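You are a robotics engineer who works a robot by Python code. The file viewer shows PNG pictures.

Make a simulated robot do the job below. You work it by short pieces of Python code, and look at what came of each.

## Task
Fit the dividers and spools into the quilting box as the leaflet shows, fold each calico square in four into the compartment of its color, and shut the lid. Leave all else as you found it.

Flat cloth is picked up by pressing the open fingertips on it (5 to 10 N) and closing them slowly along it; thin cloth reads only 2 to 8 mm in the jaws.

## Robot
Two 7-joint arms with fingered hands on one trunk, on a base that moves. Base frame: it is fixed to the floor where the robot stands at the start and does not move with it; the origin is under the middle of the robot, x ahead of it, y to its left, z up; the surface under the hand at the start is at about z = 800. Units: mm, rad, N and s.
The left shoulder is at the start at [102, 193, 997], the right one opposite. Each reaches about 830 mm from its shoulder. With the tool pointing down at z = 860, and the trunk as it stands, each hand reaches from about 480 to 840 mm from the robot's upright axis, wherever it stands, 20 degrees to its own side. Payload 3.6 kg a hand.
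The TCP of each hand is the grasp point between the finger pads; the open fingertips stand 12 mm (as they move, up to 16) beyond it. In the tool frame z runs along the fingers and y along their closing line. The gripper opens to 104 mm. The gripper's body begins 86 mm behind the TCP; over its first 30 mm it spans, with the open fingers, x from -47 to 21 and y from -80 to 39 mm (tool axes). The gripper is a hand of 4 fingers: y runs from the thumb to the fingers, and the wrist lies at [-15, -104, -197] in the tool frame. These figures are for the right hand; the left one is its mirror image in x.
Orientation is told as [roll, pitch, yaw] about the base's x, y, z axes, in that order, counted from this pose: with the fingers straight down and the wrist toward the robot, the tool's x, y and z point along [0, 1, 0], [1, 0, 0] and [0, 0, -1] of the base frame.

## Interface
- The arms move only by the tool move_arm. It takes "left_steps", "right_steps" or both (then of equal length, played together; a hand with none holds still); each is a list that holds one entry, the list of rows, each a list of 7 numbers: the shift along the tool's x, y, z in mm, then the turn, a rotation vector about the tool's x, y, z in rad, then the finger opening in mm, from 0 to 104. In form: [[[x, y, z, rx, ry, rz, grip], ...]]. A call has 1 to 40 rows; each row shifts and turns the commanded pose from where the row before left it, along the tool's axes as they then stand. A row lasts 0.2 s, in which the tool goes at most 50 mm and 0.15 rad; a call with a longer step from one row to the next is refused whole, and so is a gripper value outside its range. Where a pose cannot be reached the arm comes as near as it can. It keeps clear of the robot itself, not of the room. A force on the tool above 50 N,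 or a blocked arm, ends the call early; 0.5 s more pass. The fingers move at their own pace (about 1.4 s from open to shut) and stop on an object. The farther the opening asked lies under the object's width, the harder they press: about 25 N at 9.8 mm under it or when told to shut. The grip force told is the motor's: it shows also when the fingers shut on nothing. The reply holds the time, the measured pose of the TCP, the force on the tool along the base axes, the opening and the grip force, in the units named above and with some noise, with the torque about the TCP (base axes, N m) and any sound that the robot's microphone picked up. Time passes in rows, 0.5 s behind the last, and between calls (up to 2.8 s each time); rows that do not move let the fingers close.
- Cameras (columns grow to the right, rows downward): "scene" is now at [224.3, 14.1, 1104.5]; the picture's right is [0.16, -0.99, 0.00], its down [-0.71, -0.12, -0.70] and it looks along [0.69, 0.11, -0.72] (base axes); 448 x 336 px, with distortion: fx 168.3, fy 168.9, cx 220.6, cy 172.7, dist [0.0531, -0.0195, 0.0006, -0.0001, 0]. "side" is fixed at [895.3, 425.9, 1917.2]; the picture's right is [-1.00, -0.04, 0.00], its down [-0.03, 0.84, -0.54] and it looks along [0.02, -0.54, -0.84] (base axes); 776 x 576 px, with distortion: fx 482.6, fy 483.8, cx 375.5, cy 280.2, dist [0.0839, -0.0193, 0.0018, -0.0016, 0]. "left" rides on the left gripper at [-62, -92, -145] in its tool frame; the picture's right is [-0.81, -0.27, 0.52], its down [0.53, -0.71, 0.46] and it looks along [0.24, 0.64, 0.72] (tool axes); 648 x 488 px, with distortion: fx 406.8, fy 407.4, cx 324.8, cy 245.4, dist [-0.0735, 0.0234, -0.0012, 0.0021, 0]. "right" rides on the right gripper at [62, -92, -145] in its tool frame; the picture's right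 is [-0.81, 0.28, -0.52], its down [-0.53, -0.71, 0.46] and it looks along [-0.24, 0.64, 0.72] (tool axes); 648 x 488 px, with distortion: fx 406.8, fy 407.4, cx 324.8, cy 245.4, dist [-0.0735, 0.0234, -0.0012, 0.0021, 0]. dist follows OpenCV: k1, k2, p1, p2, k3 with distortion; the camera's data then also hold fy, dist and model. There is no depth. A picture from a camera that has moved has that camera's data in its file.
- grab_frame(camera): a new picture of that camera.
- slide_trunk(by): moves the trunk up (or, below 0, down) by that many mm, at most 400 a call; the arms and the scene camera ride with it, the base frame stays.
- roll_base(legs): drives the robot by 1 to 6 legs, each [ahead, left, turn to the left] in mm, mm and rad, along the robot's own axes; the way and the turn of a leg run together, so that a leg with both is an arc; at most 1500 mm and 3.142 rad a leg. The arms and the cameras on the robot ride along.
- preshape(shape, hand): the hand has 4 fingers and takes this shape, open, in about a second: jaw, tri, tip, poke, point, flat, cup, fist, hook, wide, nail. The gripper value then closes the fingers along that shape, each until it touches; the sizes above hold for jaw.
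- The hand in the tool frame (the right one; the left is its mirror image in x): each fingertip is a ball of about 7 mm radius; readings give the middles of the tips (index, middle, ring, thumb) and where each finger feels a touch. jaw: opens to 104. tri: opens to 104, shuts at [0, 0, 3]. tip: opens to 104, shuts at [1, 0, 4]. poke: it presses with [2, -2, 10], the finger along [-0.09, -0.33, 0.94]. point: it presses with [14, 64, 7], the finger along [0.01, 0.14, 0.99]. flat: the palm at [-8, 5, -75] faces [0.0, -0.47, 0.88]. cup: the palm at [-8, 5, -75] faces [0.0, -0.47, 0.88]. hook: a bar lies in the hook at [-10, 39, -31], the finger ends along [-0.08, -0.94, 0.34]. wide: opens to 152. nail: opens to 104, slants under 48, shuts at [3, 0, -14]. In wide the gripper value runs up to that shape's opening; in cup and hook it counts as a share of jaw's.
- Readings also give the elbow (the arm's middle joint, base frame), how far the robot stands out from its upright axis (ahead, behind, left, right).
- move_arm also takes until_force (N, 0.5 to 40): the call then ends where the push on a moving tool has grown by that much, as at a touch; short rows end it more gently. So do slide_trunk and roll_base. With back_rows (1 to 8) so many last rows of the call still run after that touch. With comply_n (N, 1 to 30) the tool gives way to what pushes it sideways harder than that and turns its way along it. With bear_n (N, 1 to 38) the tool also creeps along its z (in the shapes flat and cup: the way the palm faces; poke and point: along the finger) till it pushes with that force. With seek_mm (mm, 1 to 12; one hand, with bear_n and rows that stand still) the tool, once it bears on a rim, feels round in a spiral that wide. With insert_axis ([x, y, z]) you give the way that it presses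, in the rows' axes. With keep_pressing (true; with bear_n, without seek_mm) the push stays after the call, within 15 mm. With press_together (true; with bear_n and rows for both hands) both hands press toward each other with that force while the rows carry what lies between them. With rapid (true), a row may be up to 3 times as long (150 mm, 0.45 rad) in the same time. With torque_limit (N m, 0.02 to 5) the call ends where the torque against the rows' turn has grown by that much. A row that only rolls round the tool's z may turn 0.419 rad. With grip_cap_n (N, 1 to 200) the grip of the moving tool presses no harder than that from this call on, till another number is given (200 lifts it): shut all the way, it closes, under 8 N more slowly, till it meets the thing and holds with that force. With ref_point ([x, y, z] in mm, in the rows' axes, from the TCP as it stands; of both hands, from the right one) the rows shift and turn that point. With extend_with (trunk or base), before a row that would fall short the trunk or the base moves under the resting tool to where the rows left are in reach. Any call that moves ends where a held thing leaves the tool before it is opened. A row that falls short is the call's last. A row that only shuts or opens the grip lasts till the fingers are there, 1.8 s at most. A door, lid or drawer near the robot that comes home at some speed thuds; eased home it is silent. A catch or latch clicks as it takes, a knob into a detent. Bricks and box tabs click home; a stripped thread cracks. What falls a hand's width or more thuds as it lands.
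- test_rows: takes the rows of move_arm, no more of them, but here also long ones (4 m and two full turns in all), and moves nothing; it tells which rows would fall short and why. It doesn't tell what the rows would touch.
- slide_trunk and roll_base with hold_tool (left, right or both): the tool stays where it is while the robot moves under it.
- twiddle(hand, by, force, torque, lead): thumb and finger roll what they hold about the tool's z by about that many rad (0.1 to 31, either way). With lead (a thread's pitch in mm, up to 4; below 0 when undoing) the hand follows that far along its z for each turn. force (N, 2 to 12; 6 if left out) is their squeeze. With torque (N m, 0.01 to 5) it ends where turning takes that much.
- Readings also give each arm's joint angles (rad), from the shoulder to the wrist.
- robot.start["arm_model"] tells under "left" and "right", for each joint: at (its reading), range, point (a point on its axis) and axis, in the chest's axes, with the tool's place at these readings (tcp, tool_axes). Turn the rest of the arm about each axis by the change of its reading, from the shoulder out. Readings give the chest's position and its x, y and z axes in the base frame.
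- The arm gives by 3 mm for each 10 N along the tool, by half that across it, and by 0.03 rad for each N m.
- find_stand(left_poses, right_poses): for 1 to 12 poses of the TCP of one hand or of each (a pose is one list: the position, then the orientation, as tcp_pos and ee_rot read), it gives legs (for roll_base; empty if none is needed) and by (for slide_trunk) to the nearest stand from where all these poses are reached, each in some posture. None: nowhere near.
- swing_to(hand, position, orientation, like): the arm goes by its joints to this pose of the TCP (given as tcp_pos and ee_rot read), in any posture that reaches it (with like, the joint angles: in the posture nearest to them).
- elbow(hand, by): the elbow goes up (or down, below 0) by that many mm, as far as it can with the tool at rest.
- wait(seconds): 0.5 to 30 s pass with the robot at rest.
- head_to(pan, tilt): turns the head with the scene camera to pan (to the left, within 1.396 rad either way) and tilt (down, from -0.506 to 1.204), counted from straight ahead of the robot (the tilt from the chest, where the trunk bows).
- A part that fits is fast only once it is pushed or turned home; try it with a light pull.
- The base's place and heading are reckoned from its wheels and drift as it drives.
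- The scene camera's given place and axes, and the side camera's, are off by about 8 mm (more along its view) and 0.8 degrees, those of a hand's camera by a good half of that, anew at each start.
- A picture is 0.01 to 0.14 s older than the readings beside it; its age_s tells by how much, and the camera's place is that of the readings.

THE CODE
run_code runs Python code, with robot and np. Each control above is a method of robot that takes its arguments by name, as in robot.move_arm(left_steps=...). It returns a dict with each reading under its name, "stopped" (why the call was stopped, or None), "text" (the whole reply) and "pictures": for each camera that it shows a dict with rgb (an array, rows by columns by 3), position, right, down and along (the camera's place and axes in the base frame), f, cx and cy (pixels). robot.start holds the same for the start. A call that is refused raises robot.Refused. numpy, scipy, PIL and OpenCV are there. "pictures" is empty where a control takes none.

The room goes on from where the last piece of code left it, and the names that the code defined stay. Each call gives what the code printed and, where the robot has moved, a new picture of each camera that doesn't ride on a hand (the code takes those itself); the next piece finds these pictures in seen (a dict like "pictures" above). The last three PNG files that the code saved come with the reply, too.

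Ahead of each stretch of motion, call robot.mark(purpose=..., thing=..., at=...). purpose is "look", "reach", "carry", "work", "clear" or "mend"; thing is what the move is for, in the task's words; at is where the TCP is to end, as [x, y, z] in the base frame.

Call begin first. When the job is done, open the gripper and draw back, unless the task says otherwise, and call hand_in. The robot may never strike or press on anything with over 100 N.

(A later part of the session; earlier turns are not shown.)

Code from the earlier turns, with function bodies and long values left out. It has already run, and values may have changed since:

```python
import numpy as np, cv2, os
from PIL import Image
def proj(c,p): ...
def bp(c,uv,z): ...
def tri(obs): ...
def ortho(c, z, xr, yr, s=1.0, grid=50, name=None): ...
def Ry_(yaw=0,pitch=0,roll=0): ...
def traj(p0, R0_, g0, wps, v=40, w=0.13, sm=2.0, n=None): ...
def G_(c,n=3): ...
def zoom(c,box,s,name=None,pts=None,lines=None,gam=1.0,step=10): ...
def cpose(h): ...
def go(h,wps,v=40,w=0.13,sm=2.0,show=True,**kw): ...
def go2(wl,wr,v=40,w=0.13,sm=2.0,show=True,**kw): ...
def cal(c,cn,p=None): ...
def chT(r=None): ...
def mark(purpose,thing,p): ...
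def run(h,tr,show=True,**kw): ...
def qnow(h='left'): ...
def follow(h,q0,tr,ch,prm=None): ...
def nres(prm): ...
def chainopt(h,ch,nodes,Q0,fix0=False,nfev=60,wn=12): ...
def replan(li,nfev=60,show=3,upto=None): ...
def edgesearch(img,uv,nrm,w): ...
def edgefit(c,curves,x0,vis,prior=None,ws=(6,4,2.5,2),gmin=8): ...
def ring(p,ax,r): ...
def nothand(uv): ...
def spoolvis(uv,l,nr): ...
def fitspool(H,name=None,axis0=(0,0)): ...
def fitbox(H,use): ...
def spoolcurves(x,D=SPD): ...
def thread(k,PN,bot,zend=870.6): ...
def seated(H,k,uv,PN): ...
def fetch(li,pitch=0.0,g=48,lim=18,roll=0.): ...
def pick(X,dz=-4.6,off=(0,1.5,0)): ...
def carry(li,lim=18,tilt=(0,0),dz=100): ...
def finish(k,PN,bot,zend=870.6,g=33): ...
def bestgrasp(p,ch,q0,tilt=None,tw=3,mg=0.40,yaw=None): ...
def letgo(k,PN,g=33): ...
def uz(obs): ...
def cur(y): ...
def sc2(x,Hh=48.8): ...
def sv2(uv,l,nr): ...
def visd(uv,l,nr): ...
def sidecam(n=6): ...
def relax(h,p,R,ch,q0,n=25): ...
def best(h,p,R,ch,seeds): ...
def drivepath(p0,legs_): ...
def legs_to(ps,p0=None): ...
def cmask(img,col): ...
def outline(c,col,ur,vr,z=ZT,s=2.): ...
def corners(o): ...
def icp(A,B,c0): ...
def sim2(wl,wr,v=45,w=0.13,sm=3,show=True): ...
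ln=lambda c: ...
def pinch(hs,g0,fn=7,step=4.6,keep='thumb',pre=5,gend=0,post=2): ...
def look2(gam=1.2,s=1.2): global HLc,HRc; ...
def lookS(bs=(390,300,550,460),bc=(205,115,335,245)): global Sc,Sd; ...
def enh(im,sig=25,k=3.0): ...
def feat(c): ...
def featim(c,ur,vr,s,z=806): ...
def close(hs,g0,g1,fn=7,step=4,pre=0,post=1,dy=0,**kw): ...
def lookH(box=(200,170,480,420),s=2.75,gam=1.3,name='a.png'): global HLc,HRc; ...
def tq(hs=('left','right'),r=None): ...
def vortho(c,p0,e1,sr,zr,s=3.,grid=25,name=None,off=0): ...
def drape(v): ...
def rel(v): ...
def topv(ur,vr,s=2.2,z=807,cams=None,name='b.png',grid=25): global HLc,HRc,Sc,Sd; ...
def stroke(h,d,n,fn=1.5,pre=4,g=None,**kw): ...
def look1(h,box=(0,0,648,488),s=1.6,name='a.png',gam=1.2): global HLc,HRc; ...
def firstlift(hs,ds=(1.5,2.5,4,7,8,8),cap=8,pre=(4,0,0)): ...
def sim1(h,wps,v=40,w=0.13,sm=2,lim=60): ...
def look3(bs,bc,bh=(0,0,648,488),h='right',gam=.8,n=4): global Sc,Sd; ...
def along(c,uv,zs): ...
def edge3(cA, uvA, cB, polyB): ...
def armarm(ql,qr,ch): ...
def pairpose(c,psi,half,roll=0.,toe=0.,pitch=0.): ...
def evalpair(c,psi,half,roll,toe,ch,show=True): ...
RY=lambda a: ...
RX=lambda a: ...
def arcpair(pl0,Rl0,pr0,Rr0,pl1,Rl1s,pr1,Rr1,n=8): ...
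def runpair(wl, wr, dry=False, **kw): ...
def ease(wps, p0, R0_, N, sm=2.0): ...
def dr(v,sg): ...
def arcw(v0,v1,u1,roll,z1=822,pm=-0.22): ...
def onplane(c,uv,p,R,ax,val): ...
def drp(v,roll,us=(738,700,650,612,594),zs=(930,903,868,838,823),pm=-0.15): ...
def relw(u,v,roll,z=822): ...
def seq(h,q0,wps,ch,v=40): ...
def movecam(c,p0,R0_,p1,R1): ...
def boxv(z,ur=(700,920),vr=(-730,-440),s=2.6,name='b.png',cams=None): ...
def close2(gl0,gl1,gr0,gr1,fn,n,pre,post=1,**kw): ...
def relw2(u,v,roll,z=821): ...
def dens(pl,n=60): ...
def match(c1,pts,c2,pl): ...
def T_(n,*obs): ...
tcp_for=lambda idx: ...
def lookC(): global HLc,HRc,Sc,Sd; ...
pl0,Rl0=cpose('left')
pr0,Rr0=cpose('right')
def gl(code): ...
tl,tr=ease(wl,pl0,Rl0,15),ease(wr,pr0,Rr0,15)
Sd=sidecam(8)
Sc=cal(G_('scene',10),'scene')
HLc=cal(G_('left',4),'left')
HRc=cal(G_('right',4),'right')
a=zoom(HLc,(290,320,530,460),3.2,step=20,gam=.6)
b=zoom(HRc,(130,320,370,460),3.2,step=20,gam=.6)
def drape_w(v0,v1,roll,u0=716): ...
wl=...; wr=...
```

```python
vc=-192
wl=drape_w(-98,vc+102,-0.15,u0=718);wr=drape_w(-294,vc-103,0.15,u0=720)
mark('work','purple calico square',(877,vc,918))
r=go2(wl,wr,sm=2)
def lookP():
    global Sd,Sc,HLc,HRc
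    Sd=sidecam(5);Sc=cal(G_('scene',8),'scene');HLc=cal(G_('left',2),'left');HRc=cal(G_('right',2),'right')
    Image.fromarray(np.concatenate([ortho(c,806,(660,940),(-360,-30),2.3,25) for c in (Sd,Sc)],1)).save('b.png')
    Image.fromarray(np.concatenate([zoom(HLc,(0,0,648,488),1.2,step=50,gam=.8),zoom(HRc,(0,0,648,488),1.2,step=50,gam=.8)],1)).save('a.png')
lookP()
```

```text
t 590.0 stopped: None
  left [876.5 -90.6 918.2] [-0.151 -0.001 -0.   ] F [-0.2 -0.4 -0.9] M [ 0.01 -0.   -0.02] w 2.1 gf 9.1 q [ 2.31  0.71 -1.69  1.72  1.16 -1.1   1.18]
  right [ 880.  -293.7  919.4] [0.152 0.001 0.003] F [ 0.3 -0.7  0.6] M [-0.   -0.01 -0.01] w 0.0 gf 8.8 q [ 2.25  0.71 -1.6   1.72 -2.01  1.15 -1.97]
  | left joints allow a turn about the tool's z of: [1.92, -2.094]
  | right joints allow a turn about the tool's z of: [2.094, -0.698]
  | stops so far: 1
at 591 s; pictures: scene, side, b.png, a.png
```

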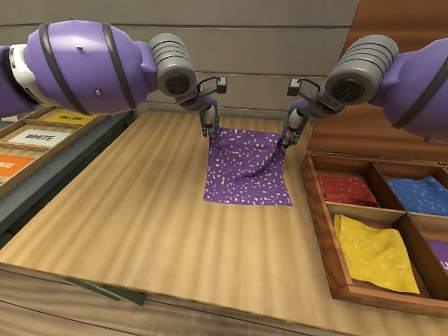

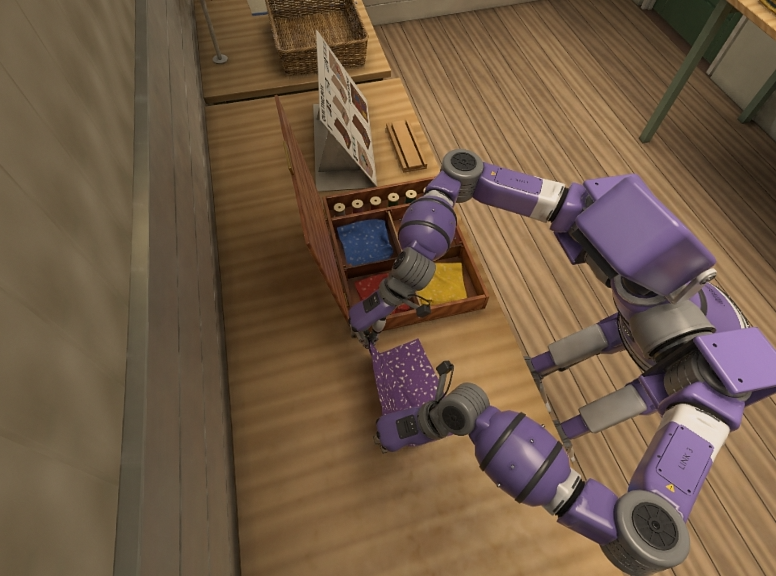

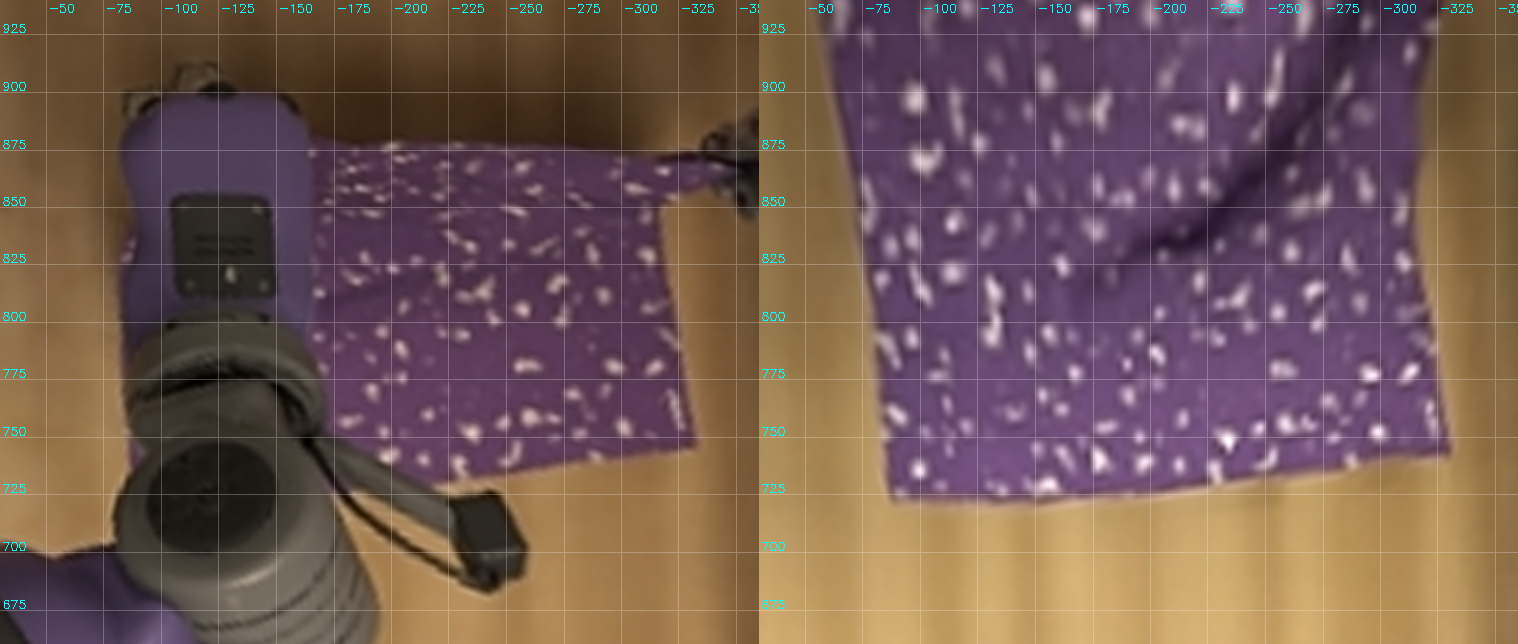

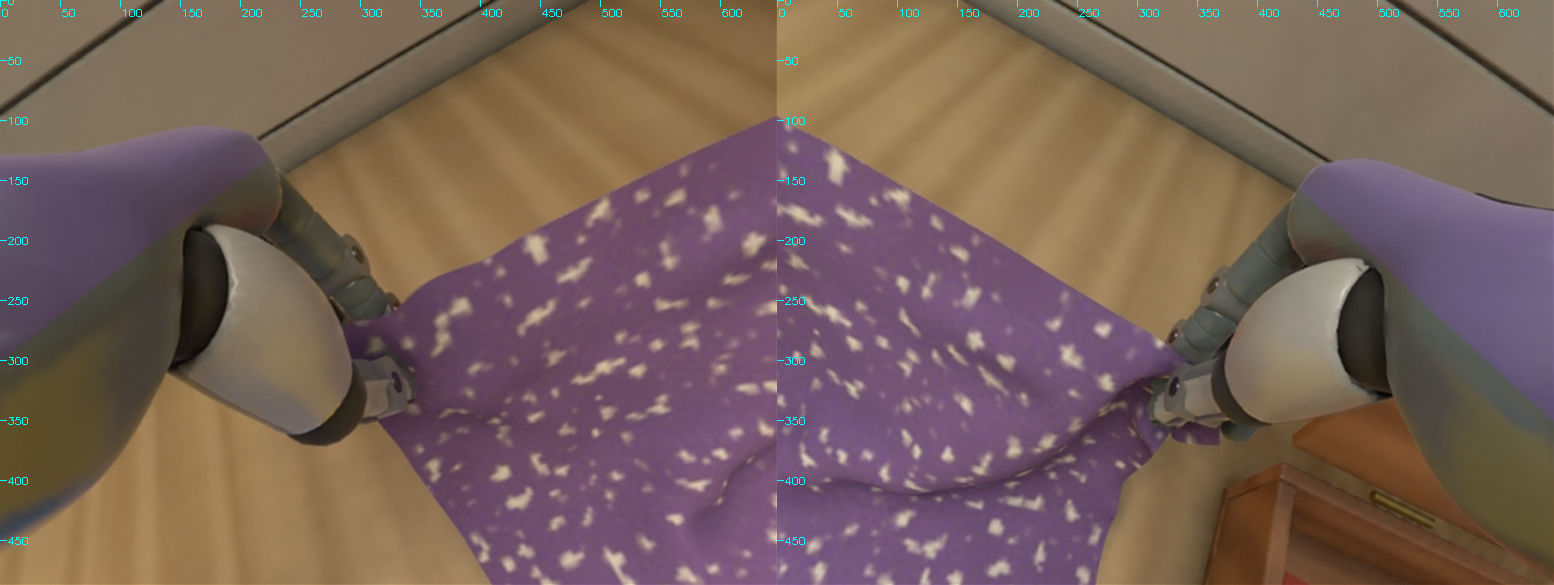

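```python
def arc3(v0,v1,u1,r0,r1,yaw=0.07,pm=-0.22,z1=822):
    return [((u1+du,v0+(v1-v0)*min(1,f*1.5),z),Ry_(yaw*min(1,f*2),pm*f,r0+(r1-r0)*min(1,f*2.2)),0,vv) for du,z,f,vv in [(96,906,.2,18),(56,893,.45,20),(21,868,.7,18),(10,843,.9,12),(0,z1,1,10)]]
wl=arc3(-90,-99.5,748,-0.15,-0.15);wr=arc3(-295,-305.5,764,0.15,-0.08)
o=sim2(wl,wr,sm=2,w=0.1)
```

```text
left 14 rows {'table': (42, 13, 6), 'marg': 0.16} err 0.0 [ 2.07  0.85 -1.86  2.35  0.38 -1.35  1.85]
right 14 rows {'lid': (32, 0, 1), 'table': (42, 13, 6), 'box': (31, 13, 1), 'marg': 0.17} err 0.0 [ 2.17  0.79 -1.93  2.29 -2.69  1.39 -1.48]
arm-arm 39 ['every row is in reach', 'left fingertips at the last pose, as now bent (base frame): [[745.0, 92.0, 821.0], [738.0, 108.0, 820.0], [730.0, 123.0, 819.0], [732.0, 95.0, 820.0]]', 'right fingertips at the last pose, as now bent (base frame): [[811.0, -89.0, 818.0], [814.0, -105.0, 819.0], [817.0, -122.0, 824.0], [804.0, -97.0, 818.0]]']
at 593 s; pictures: scene, side
```

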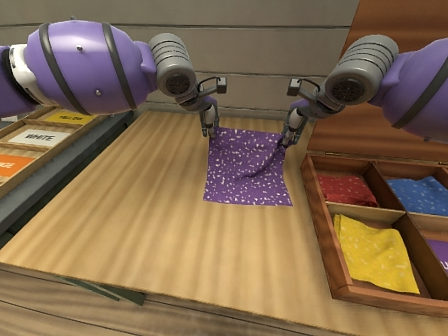

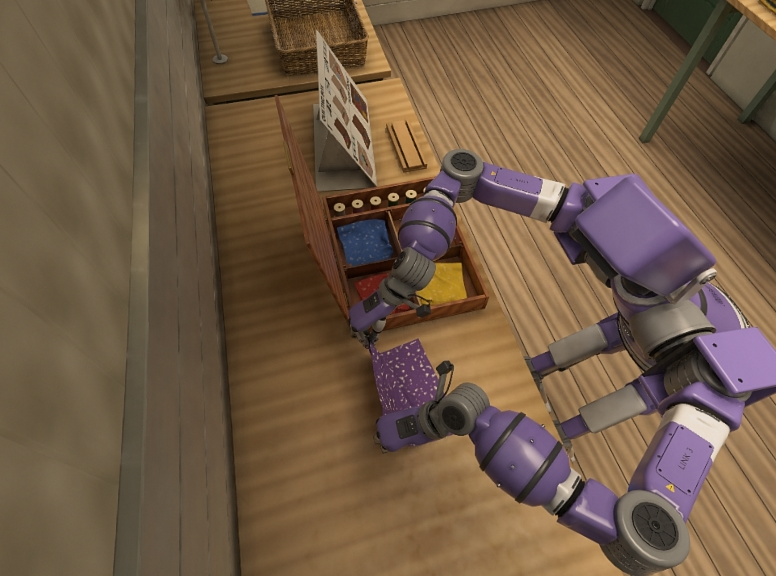

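```python
wl=arc3(-90,-99.5,748,-0.15,-0.15,pm=-0.16);wr=arc3(-295,-305.5,764,0.15,-0.06,pm=-0.18)
o=sim2(wl,wr,sm=2,w=0.1)
print(seq('left',o['left'][-1],[((712,-101,822),Ry_(0.07,-0.08,-0.15))],chT())[1:])
mark('work','purple calico square',(756,-202,822))
r=go2(wl,wr,sm=2,w=0.1)
lookP()
```

```text
left 14 rows {'table': (44, 13, 1), 'marg': 0.19} err 0.0 [ 2.1   0.85 -1.85  2.33  0.48 -1.32  1.82]
right 14 rows {'lid': (32, 0, 1), 'table': (44, 13, 6), 'box': (30, 13, 1), 'marg': 0.23} err 0.0 [ 2.14  0.81 -1.88  2.28 -2.64  1.36 -1.53]
arm-arm 41 ['every row is in reach', 'left fingertips at the last pose, as now bent (base frame): [[745.0, 92.0, 820.0], [738.0, 108.0, 820.0], [730.0, 123.0, 819.0], [732.0, 95.0, 821.0]]', 'right fingertips at the last pose, as now bent (base frame): [[811.0, -89.0, 818.0], [814.0, -105.0, 819.0], [817.0, -122.0, 823.0], [803.0, -97.0, 818.0]]']
(0, {'marg': 0.1})
t 599.5 stopped: None
  left [ 750.1 -101.5  822. ] [-0.149 -0.158  0.069] F [ 0.   0.  -0.2] M [-0.02  0.01 -0.01] w 2.1 gf 8.6 q [ 2.1   0.84 -1.85  2.32  0.48 -1.31  1.82]
  right [ 766.  -306.2  823.2] [-0.06  -0.177  0.071] F [-0.1  0.6  0.2] M [ 0.01 -0.03  0.  ] w 0.0 gf 8.8 q [ 2.1   0.82 -1.82  2.27 -2.64  1.38 -1.56]
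  | left joints allow a turn about the tool's z of: [1.047, -1.396]
  | right joints allow a turn about the tool's z of: [5.236, -1.047]
  | stops so far: 1
at 600 s; pictures: scene, side, b.png, a.png
```

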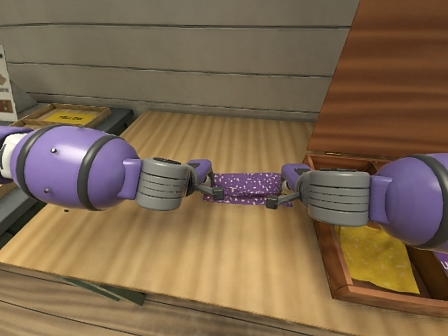

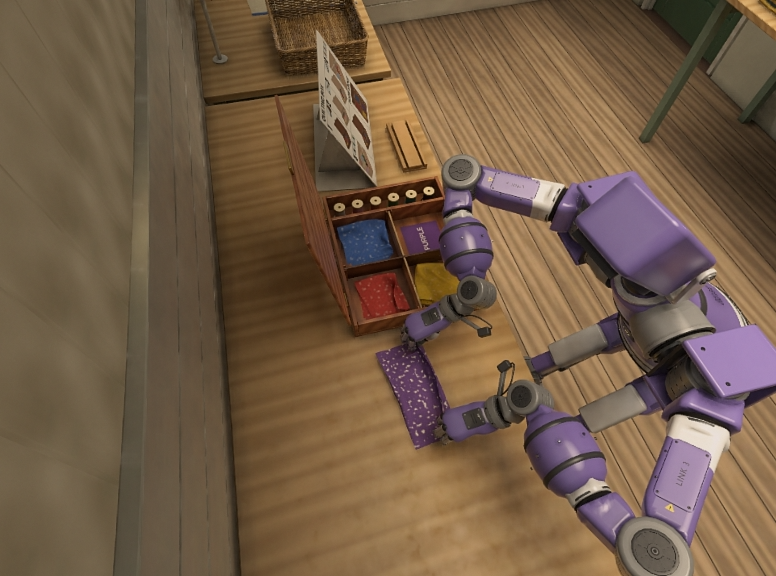

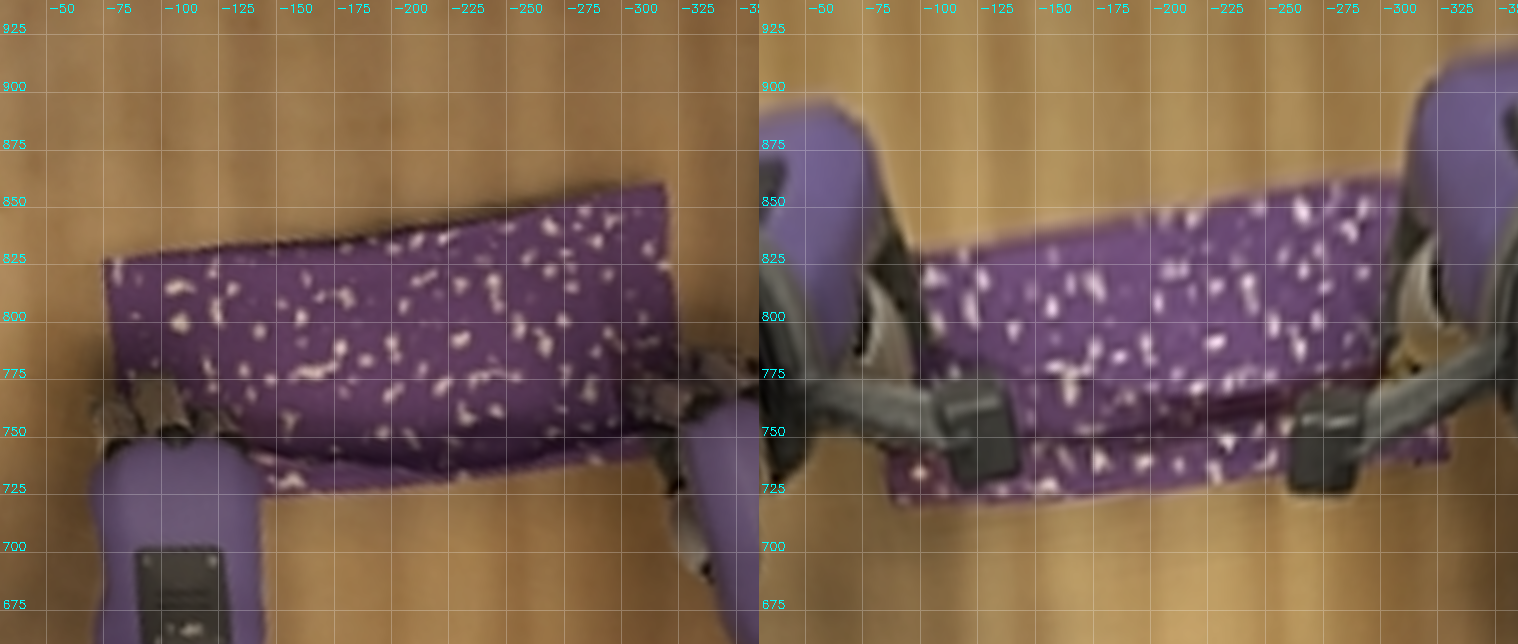

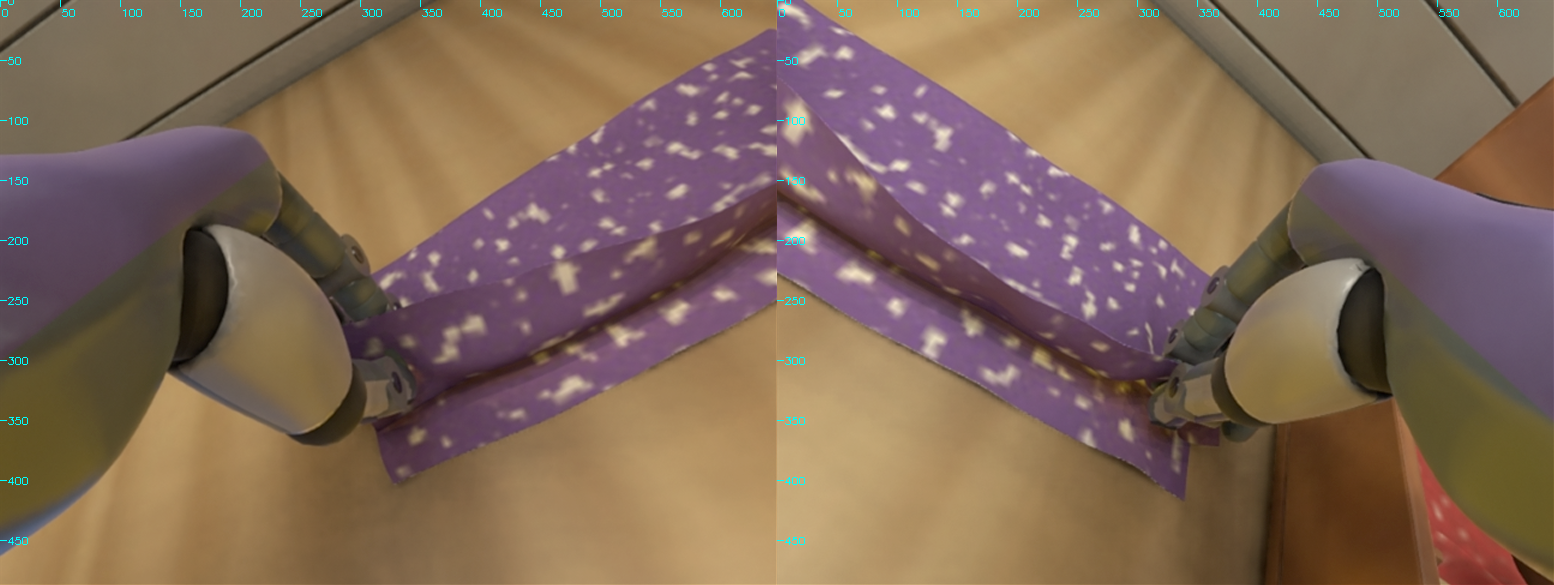

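```python
Sd=sidecam(12);Sc=cal(G_('scene',10),'scene')
ur=(700,880);vr=(-345,-55)
ims=[ortho(c,812,ur,vr,2.7,25) for c in (Sd,Sc,HLc,HRc)]
Image.fromarray(np.concatenate([np.concatenate(ims[:2],1),np.concatenate(ims[2:],1)],0)).save('b.png')
print('tab top');match(HLc,[(340,256),(400,240),(480,215),(560,190),(640,158)],Sd,proj(Sd,[(748,-105,840),(744,-150,840),(738,-210,835),(746,-260,835),(760,-300,838)]))
zoom(Sd,(365,335,465,455),8,'a.png',gam=.6)
```

```text
tab top
(340, 256) -> [445. 414.] [ 749. -120.  851.] [0. 0.] scene [[215.5 183.8]] side [[445. 414.]]
(400, 240) -> [443. 404.] [ 746. -143.  848.] [0.3 0.3] scene [[223.6 186.2]] side [[443. 404.]]
(480, 215) -> [440. 393.] [ 743. -170.  845.] [0.6 0.6] scene [[233.6 188.9]] side [[440. 393.]]
(560, 190) -> [438. 382.] [ 740. -197.  843.] [0.4 0.4] scene [[243.7 191.5]] side [[437. 382.]]
(640, 158) -> [433. 372.] [ 741. -225.  840.] [0.5 0.5] scene [[254.3 193.3]] side [[433. 371.]]
at 602 s; pictures: b.png, a.png
```

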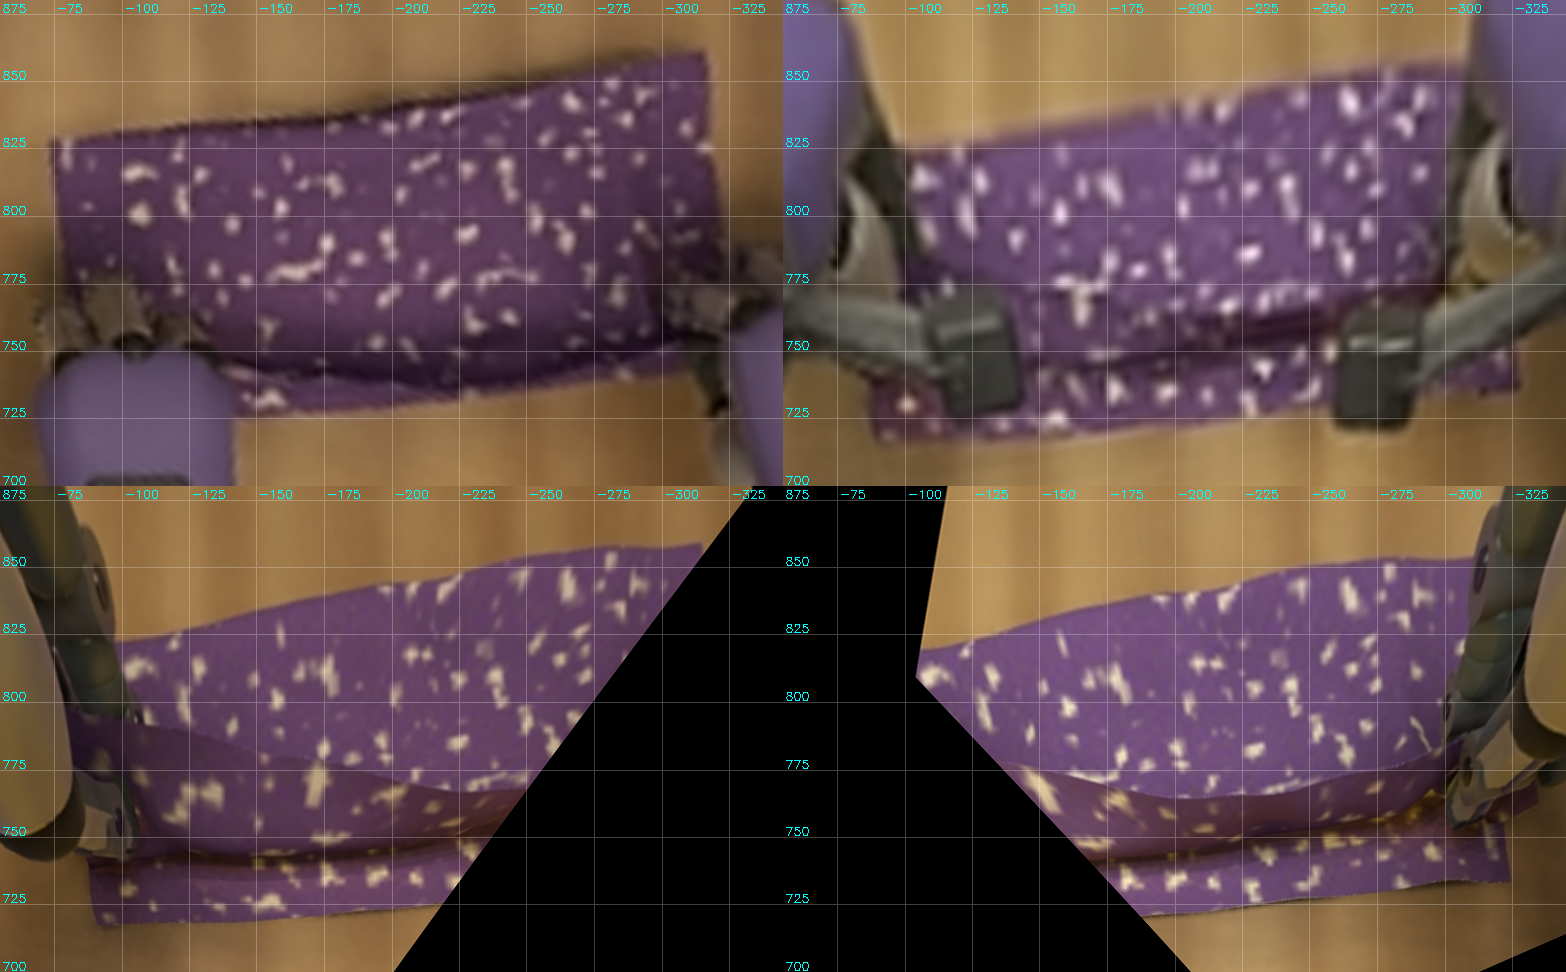

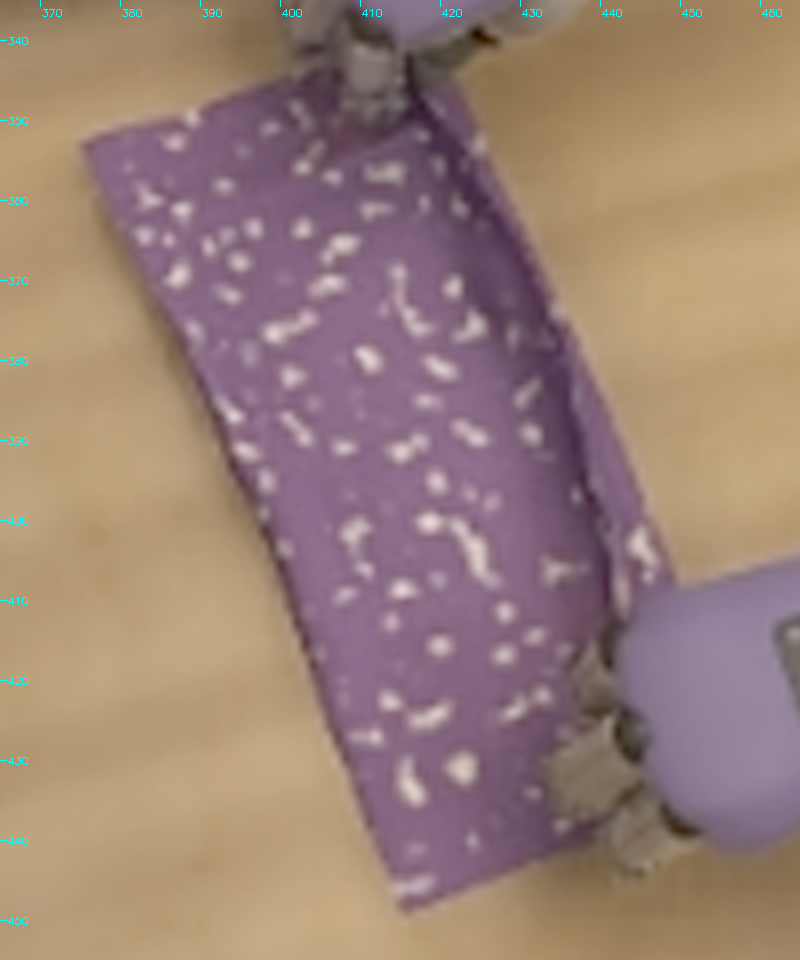

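```python
RL=Ry_(0.07,-0.1,-0.15);RR=Ry_(0.07,-0.12,-0.06)
wl=[((757,-99.5,824),None,0,5),((756,-99.5,823),None,14,0.8),((742,-100.5,822),None,30,4),((718,-102,822),RL,34,7),((720,-100,866),Ry_(0.07,-0.05,-0.15),34,16)]
wr=[((764,-305.5,823),None,0,0.5),((763,-305.5,821),None,14,1.25),((749,-306.5,820.5),None,30,4),((725,-308,820.5),RR,34,7),((727,-306,866),Ry_(0.07,-0.05,0),34,16)]
pl0,Rl0=cpose('left');pr0,Rr0=cpose('right')
ta=traj(pl0,Rl0,0,wl,sm=1.0);tb=traj(pr0,Rr0,0,wr,sm=1.0,n=len(ta))
wl2=[((745,-20,920),Ry_(0.1,0,-0.2),34,38),((760,150,960),Ry_(0.2,-0.1,-0.2),34,38)]
wr2=[((750,-290,895),Ry_(-0.3,0,0),44),((811,-203,885),Ry_(-1.435,0,0),61)]
tb2=traj(tb[-1][0],tb[-1][1],34,wr2,sm=2,w=0.13);ta2=traj(ta[-1][0],ta[-1][1],34,wl2,sm=2);ta2+=[ta2[-1]]*(len(tb2)-len(ta2))
tl,tr=ta[:-1]+ta2,tb[:-1]+tb2
o=runpair(tl,tr,dry=True)
print([(round(a[0][0]),round(a[0][2]),round(a[2])) for a in tl]);print([(round(a[0][0]),round(a[0][2]),round(a[2])) for a in tr])
```

```text
left 28 {'table': (43, 10, 1), 'marg': 0.11} err 0.0 [ 2.44  1.54 -1.66  2.11  1.26 -1.08  0.9 ] max step 35.1 0.028
right 28 {'table': (43, 7, 6), 'box': (27, 10, 1), 'marg': 0.13} err 0.1 [ 2.52 -0.1  -2.14  1.22 -1.34  1.72 -0.57] max step 15.5 0.126
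arm-arm (41, 7, 7) ['every row is in reach']
[(750, 822, 0), (755, 824, 0), (757, 824, 4), (756, 823, 12), (753, 823, 17), (750, 823, 21), (746, 822, 26), (742, 822, 30), (735, 822, 31), (729, 822, 32), (722, 822, 33), (718, 828, 34), (719, 843, 34), (720, 859, 34), (722, 871, 34), (728, 884, 34), (737, 902, 34), (744, 918, 34), (748, 929, 34), (751, 937, 34), (754, 945, 34), (757, 953, 34), (759, 958, 34), (760, 960, 34), (760, 960, 34), (760, 960, 34), (760, 960, 34), (760, 960, 34)]
[(764, 822, 0), (764, 823, 0), (764, 823, 3), (763, 821, 11), (761, 821, 17), (757, 821, 21), (753, 821, 25), (749, 821, 29), (742, 820, 31), (736, 820, 32), (729, 820, 33), (725, 827, 34), (726, 843, 34), (727, 858, 34), (729, 869, 35), (735, 876, 37), (742, 885, 41), (750, 892, 44), (757, 894, 46), (764, 893, 48), (770, 892, 50), (777, 891, 52), (784, 889, 53), (791, 888, 55), (798, 887, 57), (804, 886, 59), (809, 885, 61), (811, 885, 61)]
at 602 s; pictures: scene, side
```

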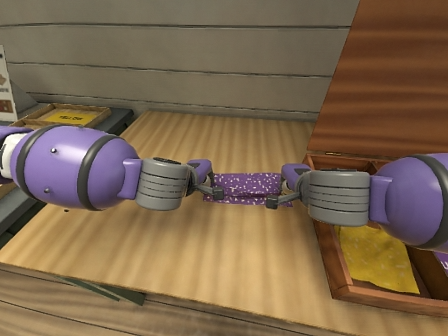

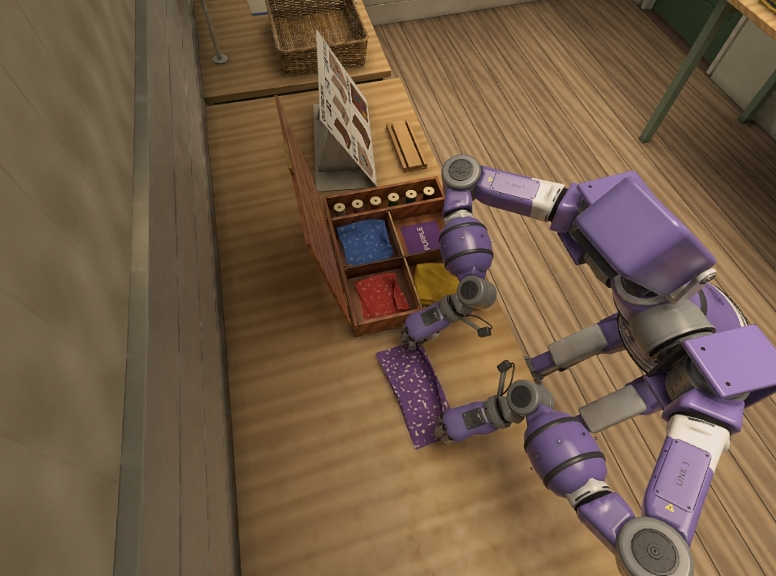

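```python
mark('clear','purple calico square',(724,-203,866))
r=runpair(ta,tb)
lookP()
```

```text
left 15 {'table': (43, 10, 1), 'marg': 0.11} err 0.0 [ 2.23  0.88 -1.77  2.4   0.78 -1.36  1.76] max step 15.2 0.017
right 15 {'table': (43, 7, 6), 'box': (27, 10, 1), 'marg': 0.13} err 0.0 [ 2.36  0.87 -1.9   2.37 -2.31  1.32 -1.54] max step 15.5 0.031
arm-arm (41, 7, 7) ['every row is in reach']
t 605.8 stopped: None
  left [ 722.2 -101.3  864.2] [-0.145 -0.049  0.069] F [ 0.3  0.3 -0.4] M [-0.    0.03 -0.01] w 33.4 gf 0.0 q [ 2.24  0.87 -1.78  2.4   0.78 -1.36  1.77]
  right [ 729.5 -304.3  867.2] [ 0.    -0.054  0.07 ] F [-0.4 -0.1  0.5] M [-0.01  0.01 -0.01] w 35.3 gf 0.0 q [ 2.21  0.88 -1.73  2.37 -2.33  1.4  -1.62]
  | left joints allow a turn about the tool's z of: [1.047, -1.396]
  | right joints allow a turn about the tool's z of: [5.061, -0.873]
  | stops so far: 1
at 606 s; pictures: scene, side, b.png, a.png
```

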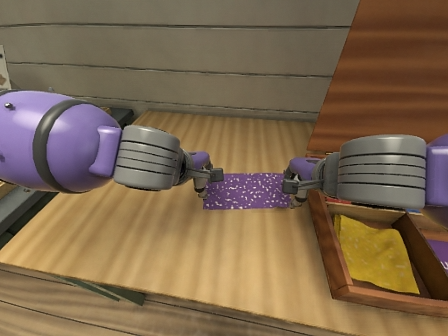

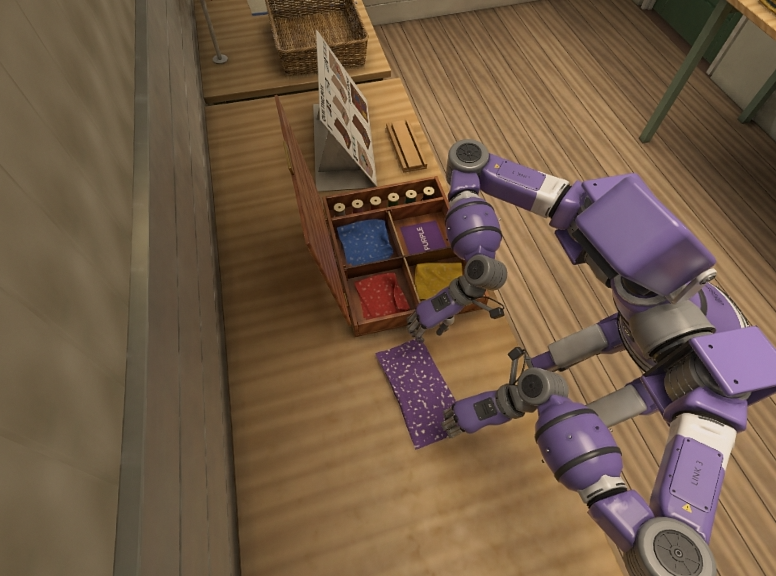

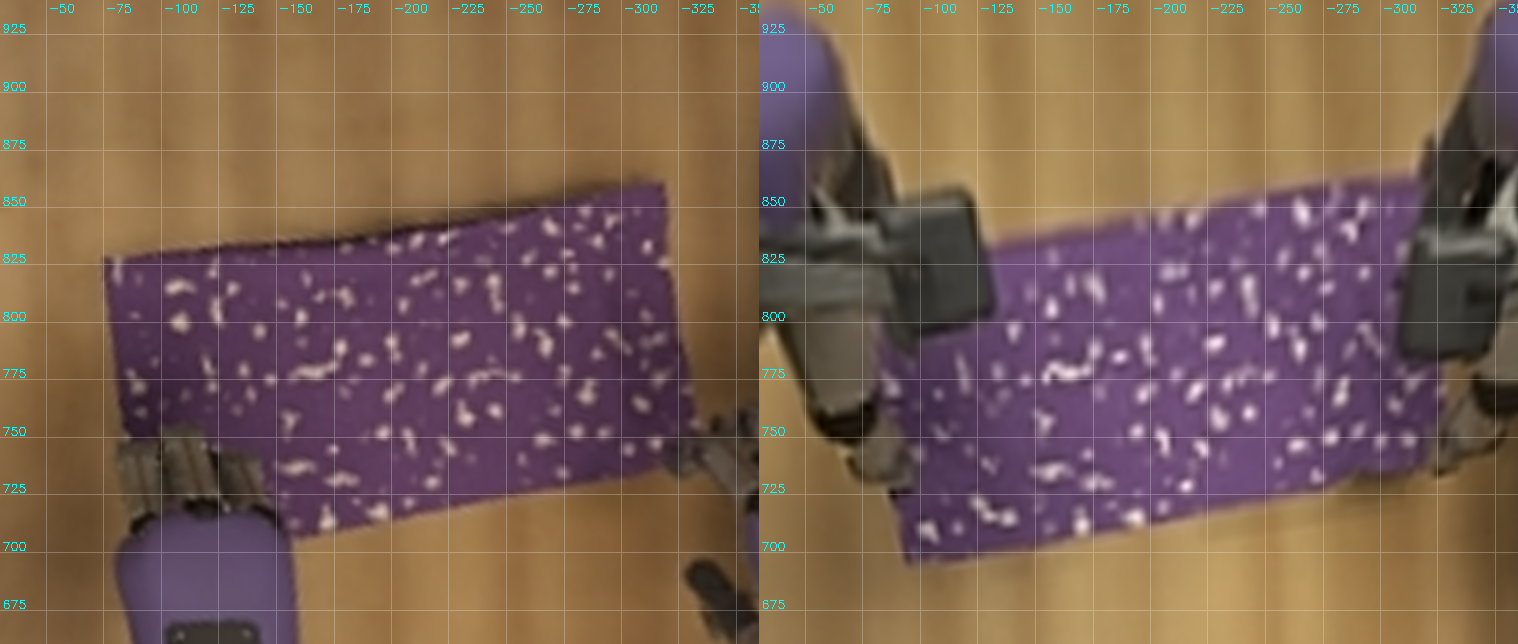

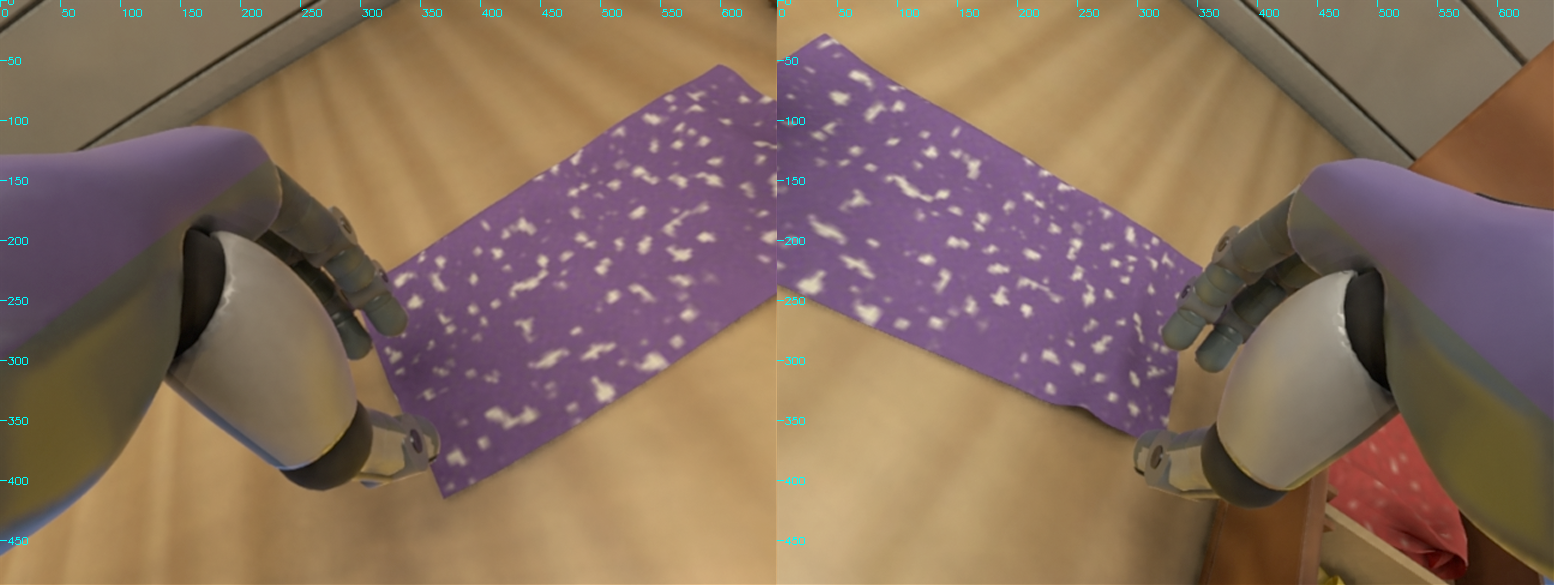

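```python
ur=(670,880);vr=(-345,-55)
ims=[ortho(c,806,ur,vr,2.7,25) for c in (Sd,Sc,HLc,HRc)]
Image.fromarray(np.concatenate([np.concatenate(ims[:2],1),np.concatenate(ims[2:],1)],0)).save('b.png')
print(bp(HLc,[(370,414),(400,401),(450,372),(550,310)],806).round(1))
print(sim1('left',[((742,-110,845),Ry_(0.12,0,0),79,14),((746,-110,822),None,79,10)]) is None)
```

```text
[[ 695.2  -94.5  806. ]
 [ 696.  -110.8  806. ]
 [ 700.5 -138.4  806. ]
 [ 710.5 -193.4  806. ]]
left 7 rows {'table': (44, 6, 1), 'marg': 0.13} err 0.0 [ 2.19  0.68 -1.84  2.2   0.8  -1.45  1.76] arm-arm 23 | every row is in reach
False
at 606 s; pictures: scene, side, b.png
```

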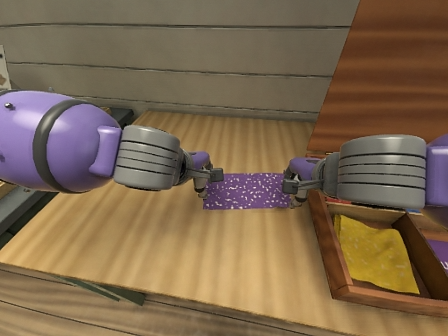

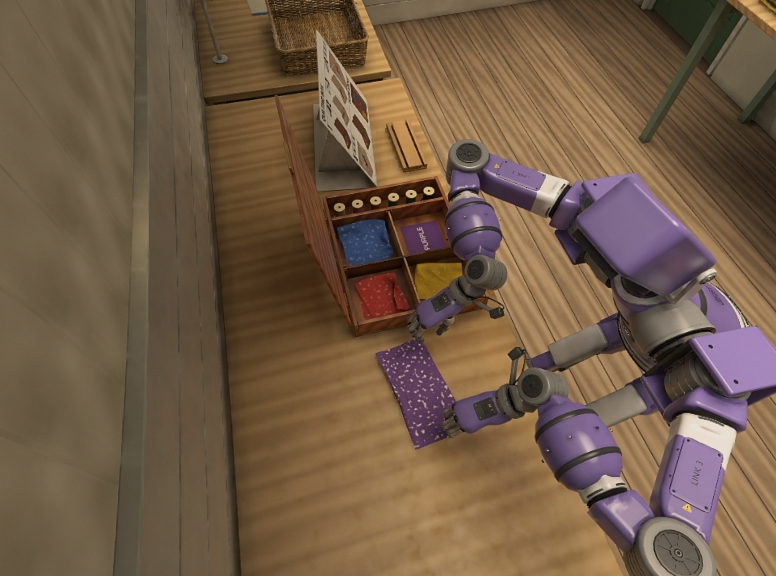

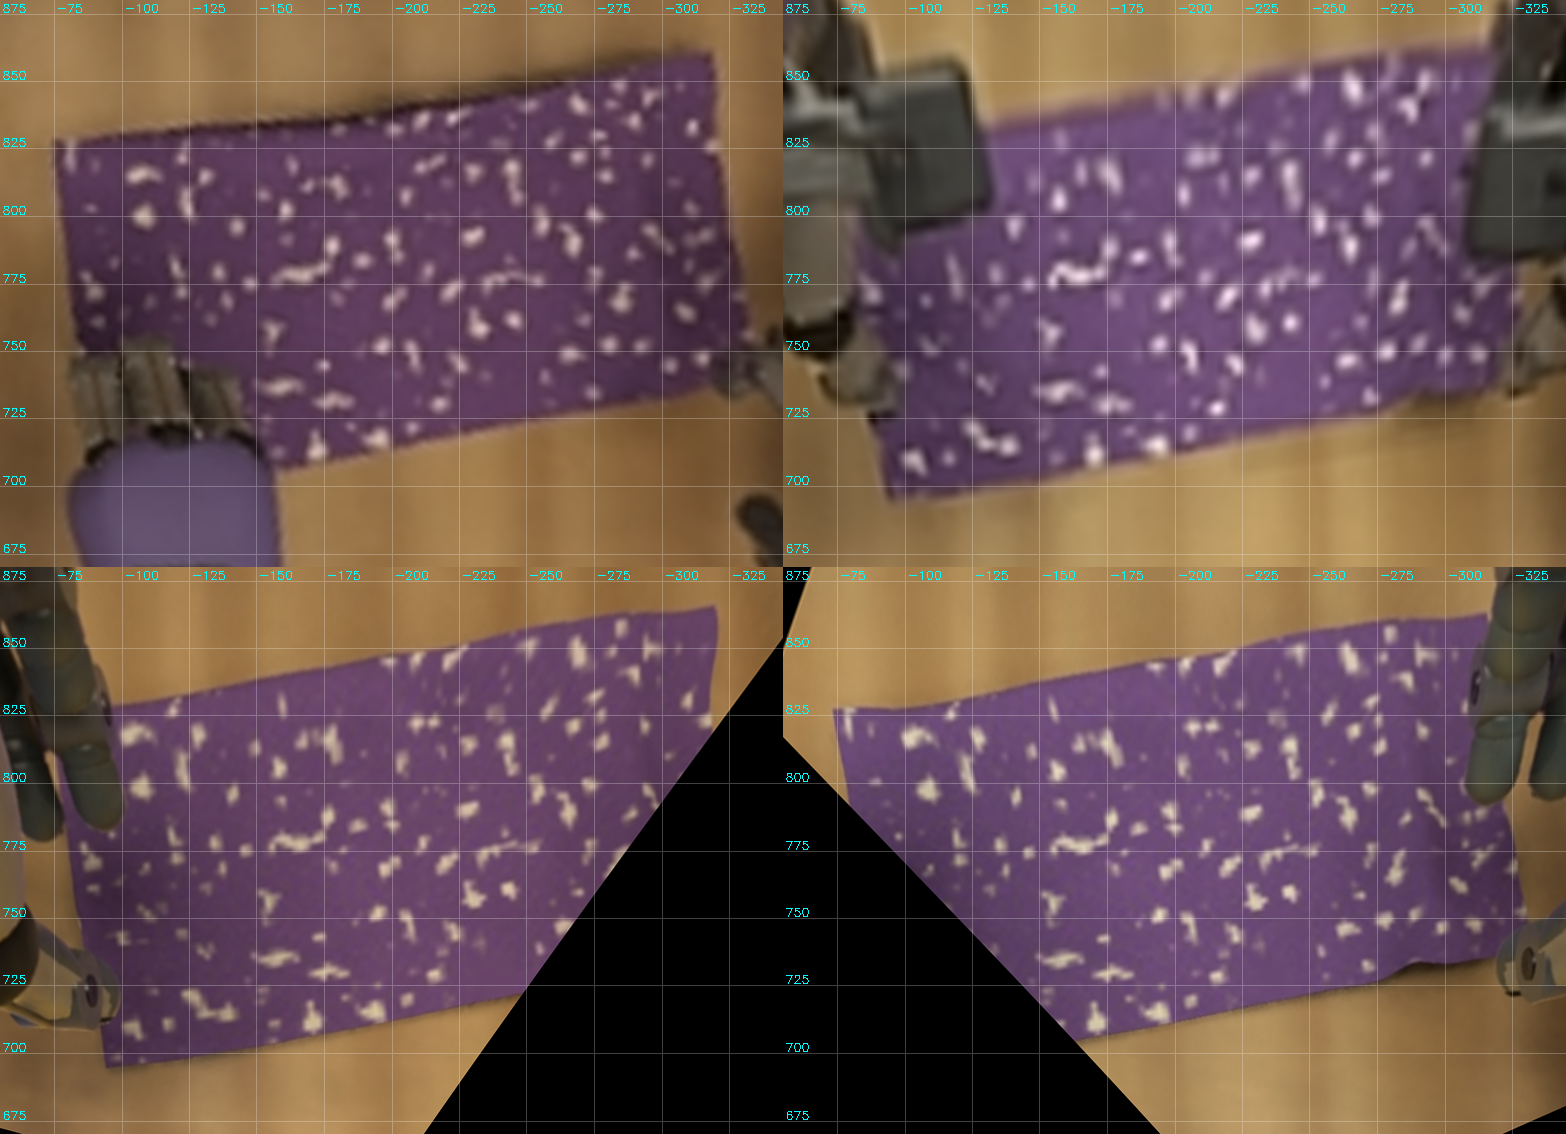

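```python
mark('mend','purple calico square',(764,-109,812))
r=go('left',[((742,-109.5,845),Ry_(0.12,0,0),79,16),((746.2,-109.6,818),None,79,10)],sm=1.5)
r=close(['left'],79,46,fn=2.5,step=4.1,pre=5,post=1,dy=16.5,keep_pressing=True,grip_cap_n=9)
lookP()
```

```text
t 607.5 stopped: None
  left [ 749.2 -110.7  817.6] [0.    0.    0.118] F [-0.5  0.  -0.1] M [0.02 0.   0.02] w 79.4 gf 0.1 q [ 2.17  0.68 -1.83  2.19  0.78 -1.45  1.75]
  | left joints allow a turn about the tool's z of: [4.189, -1.571]
  | stops so far: 1
t 610.8 stopped: None
  left [ 766.  -109.1  812.5] [ 0.001 -0.001  0.121] F [-0.3  0.6  3. ] M [-0.02 -0.11 -0.01] w 44.9 gf 0.0 q [ 2.15  0.67 -1.82  2.13  0.78 -1.41  1.71]
  | left joints allow a turn about the tool's z of: [1.047, -1.571]
  | stops so far: 1
  tips left [[-5.8, 30.0, 4.6], [10.5, 28.9, 4.3], [27.7, 30.7, 1.4], [-0.7, -30.6, 3.3]] mean F None
at 611 s; pictures: scene, side, b.png, a.png
```

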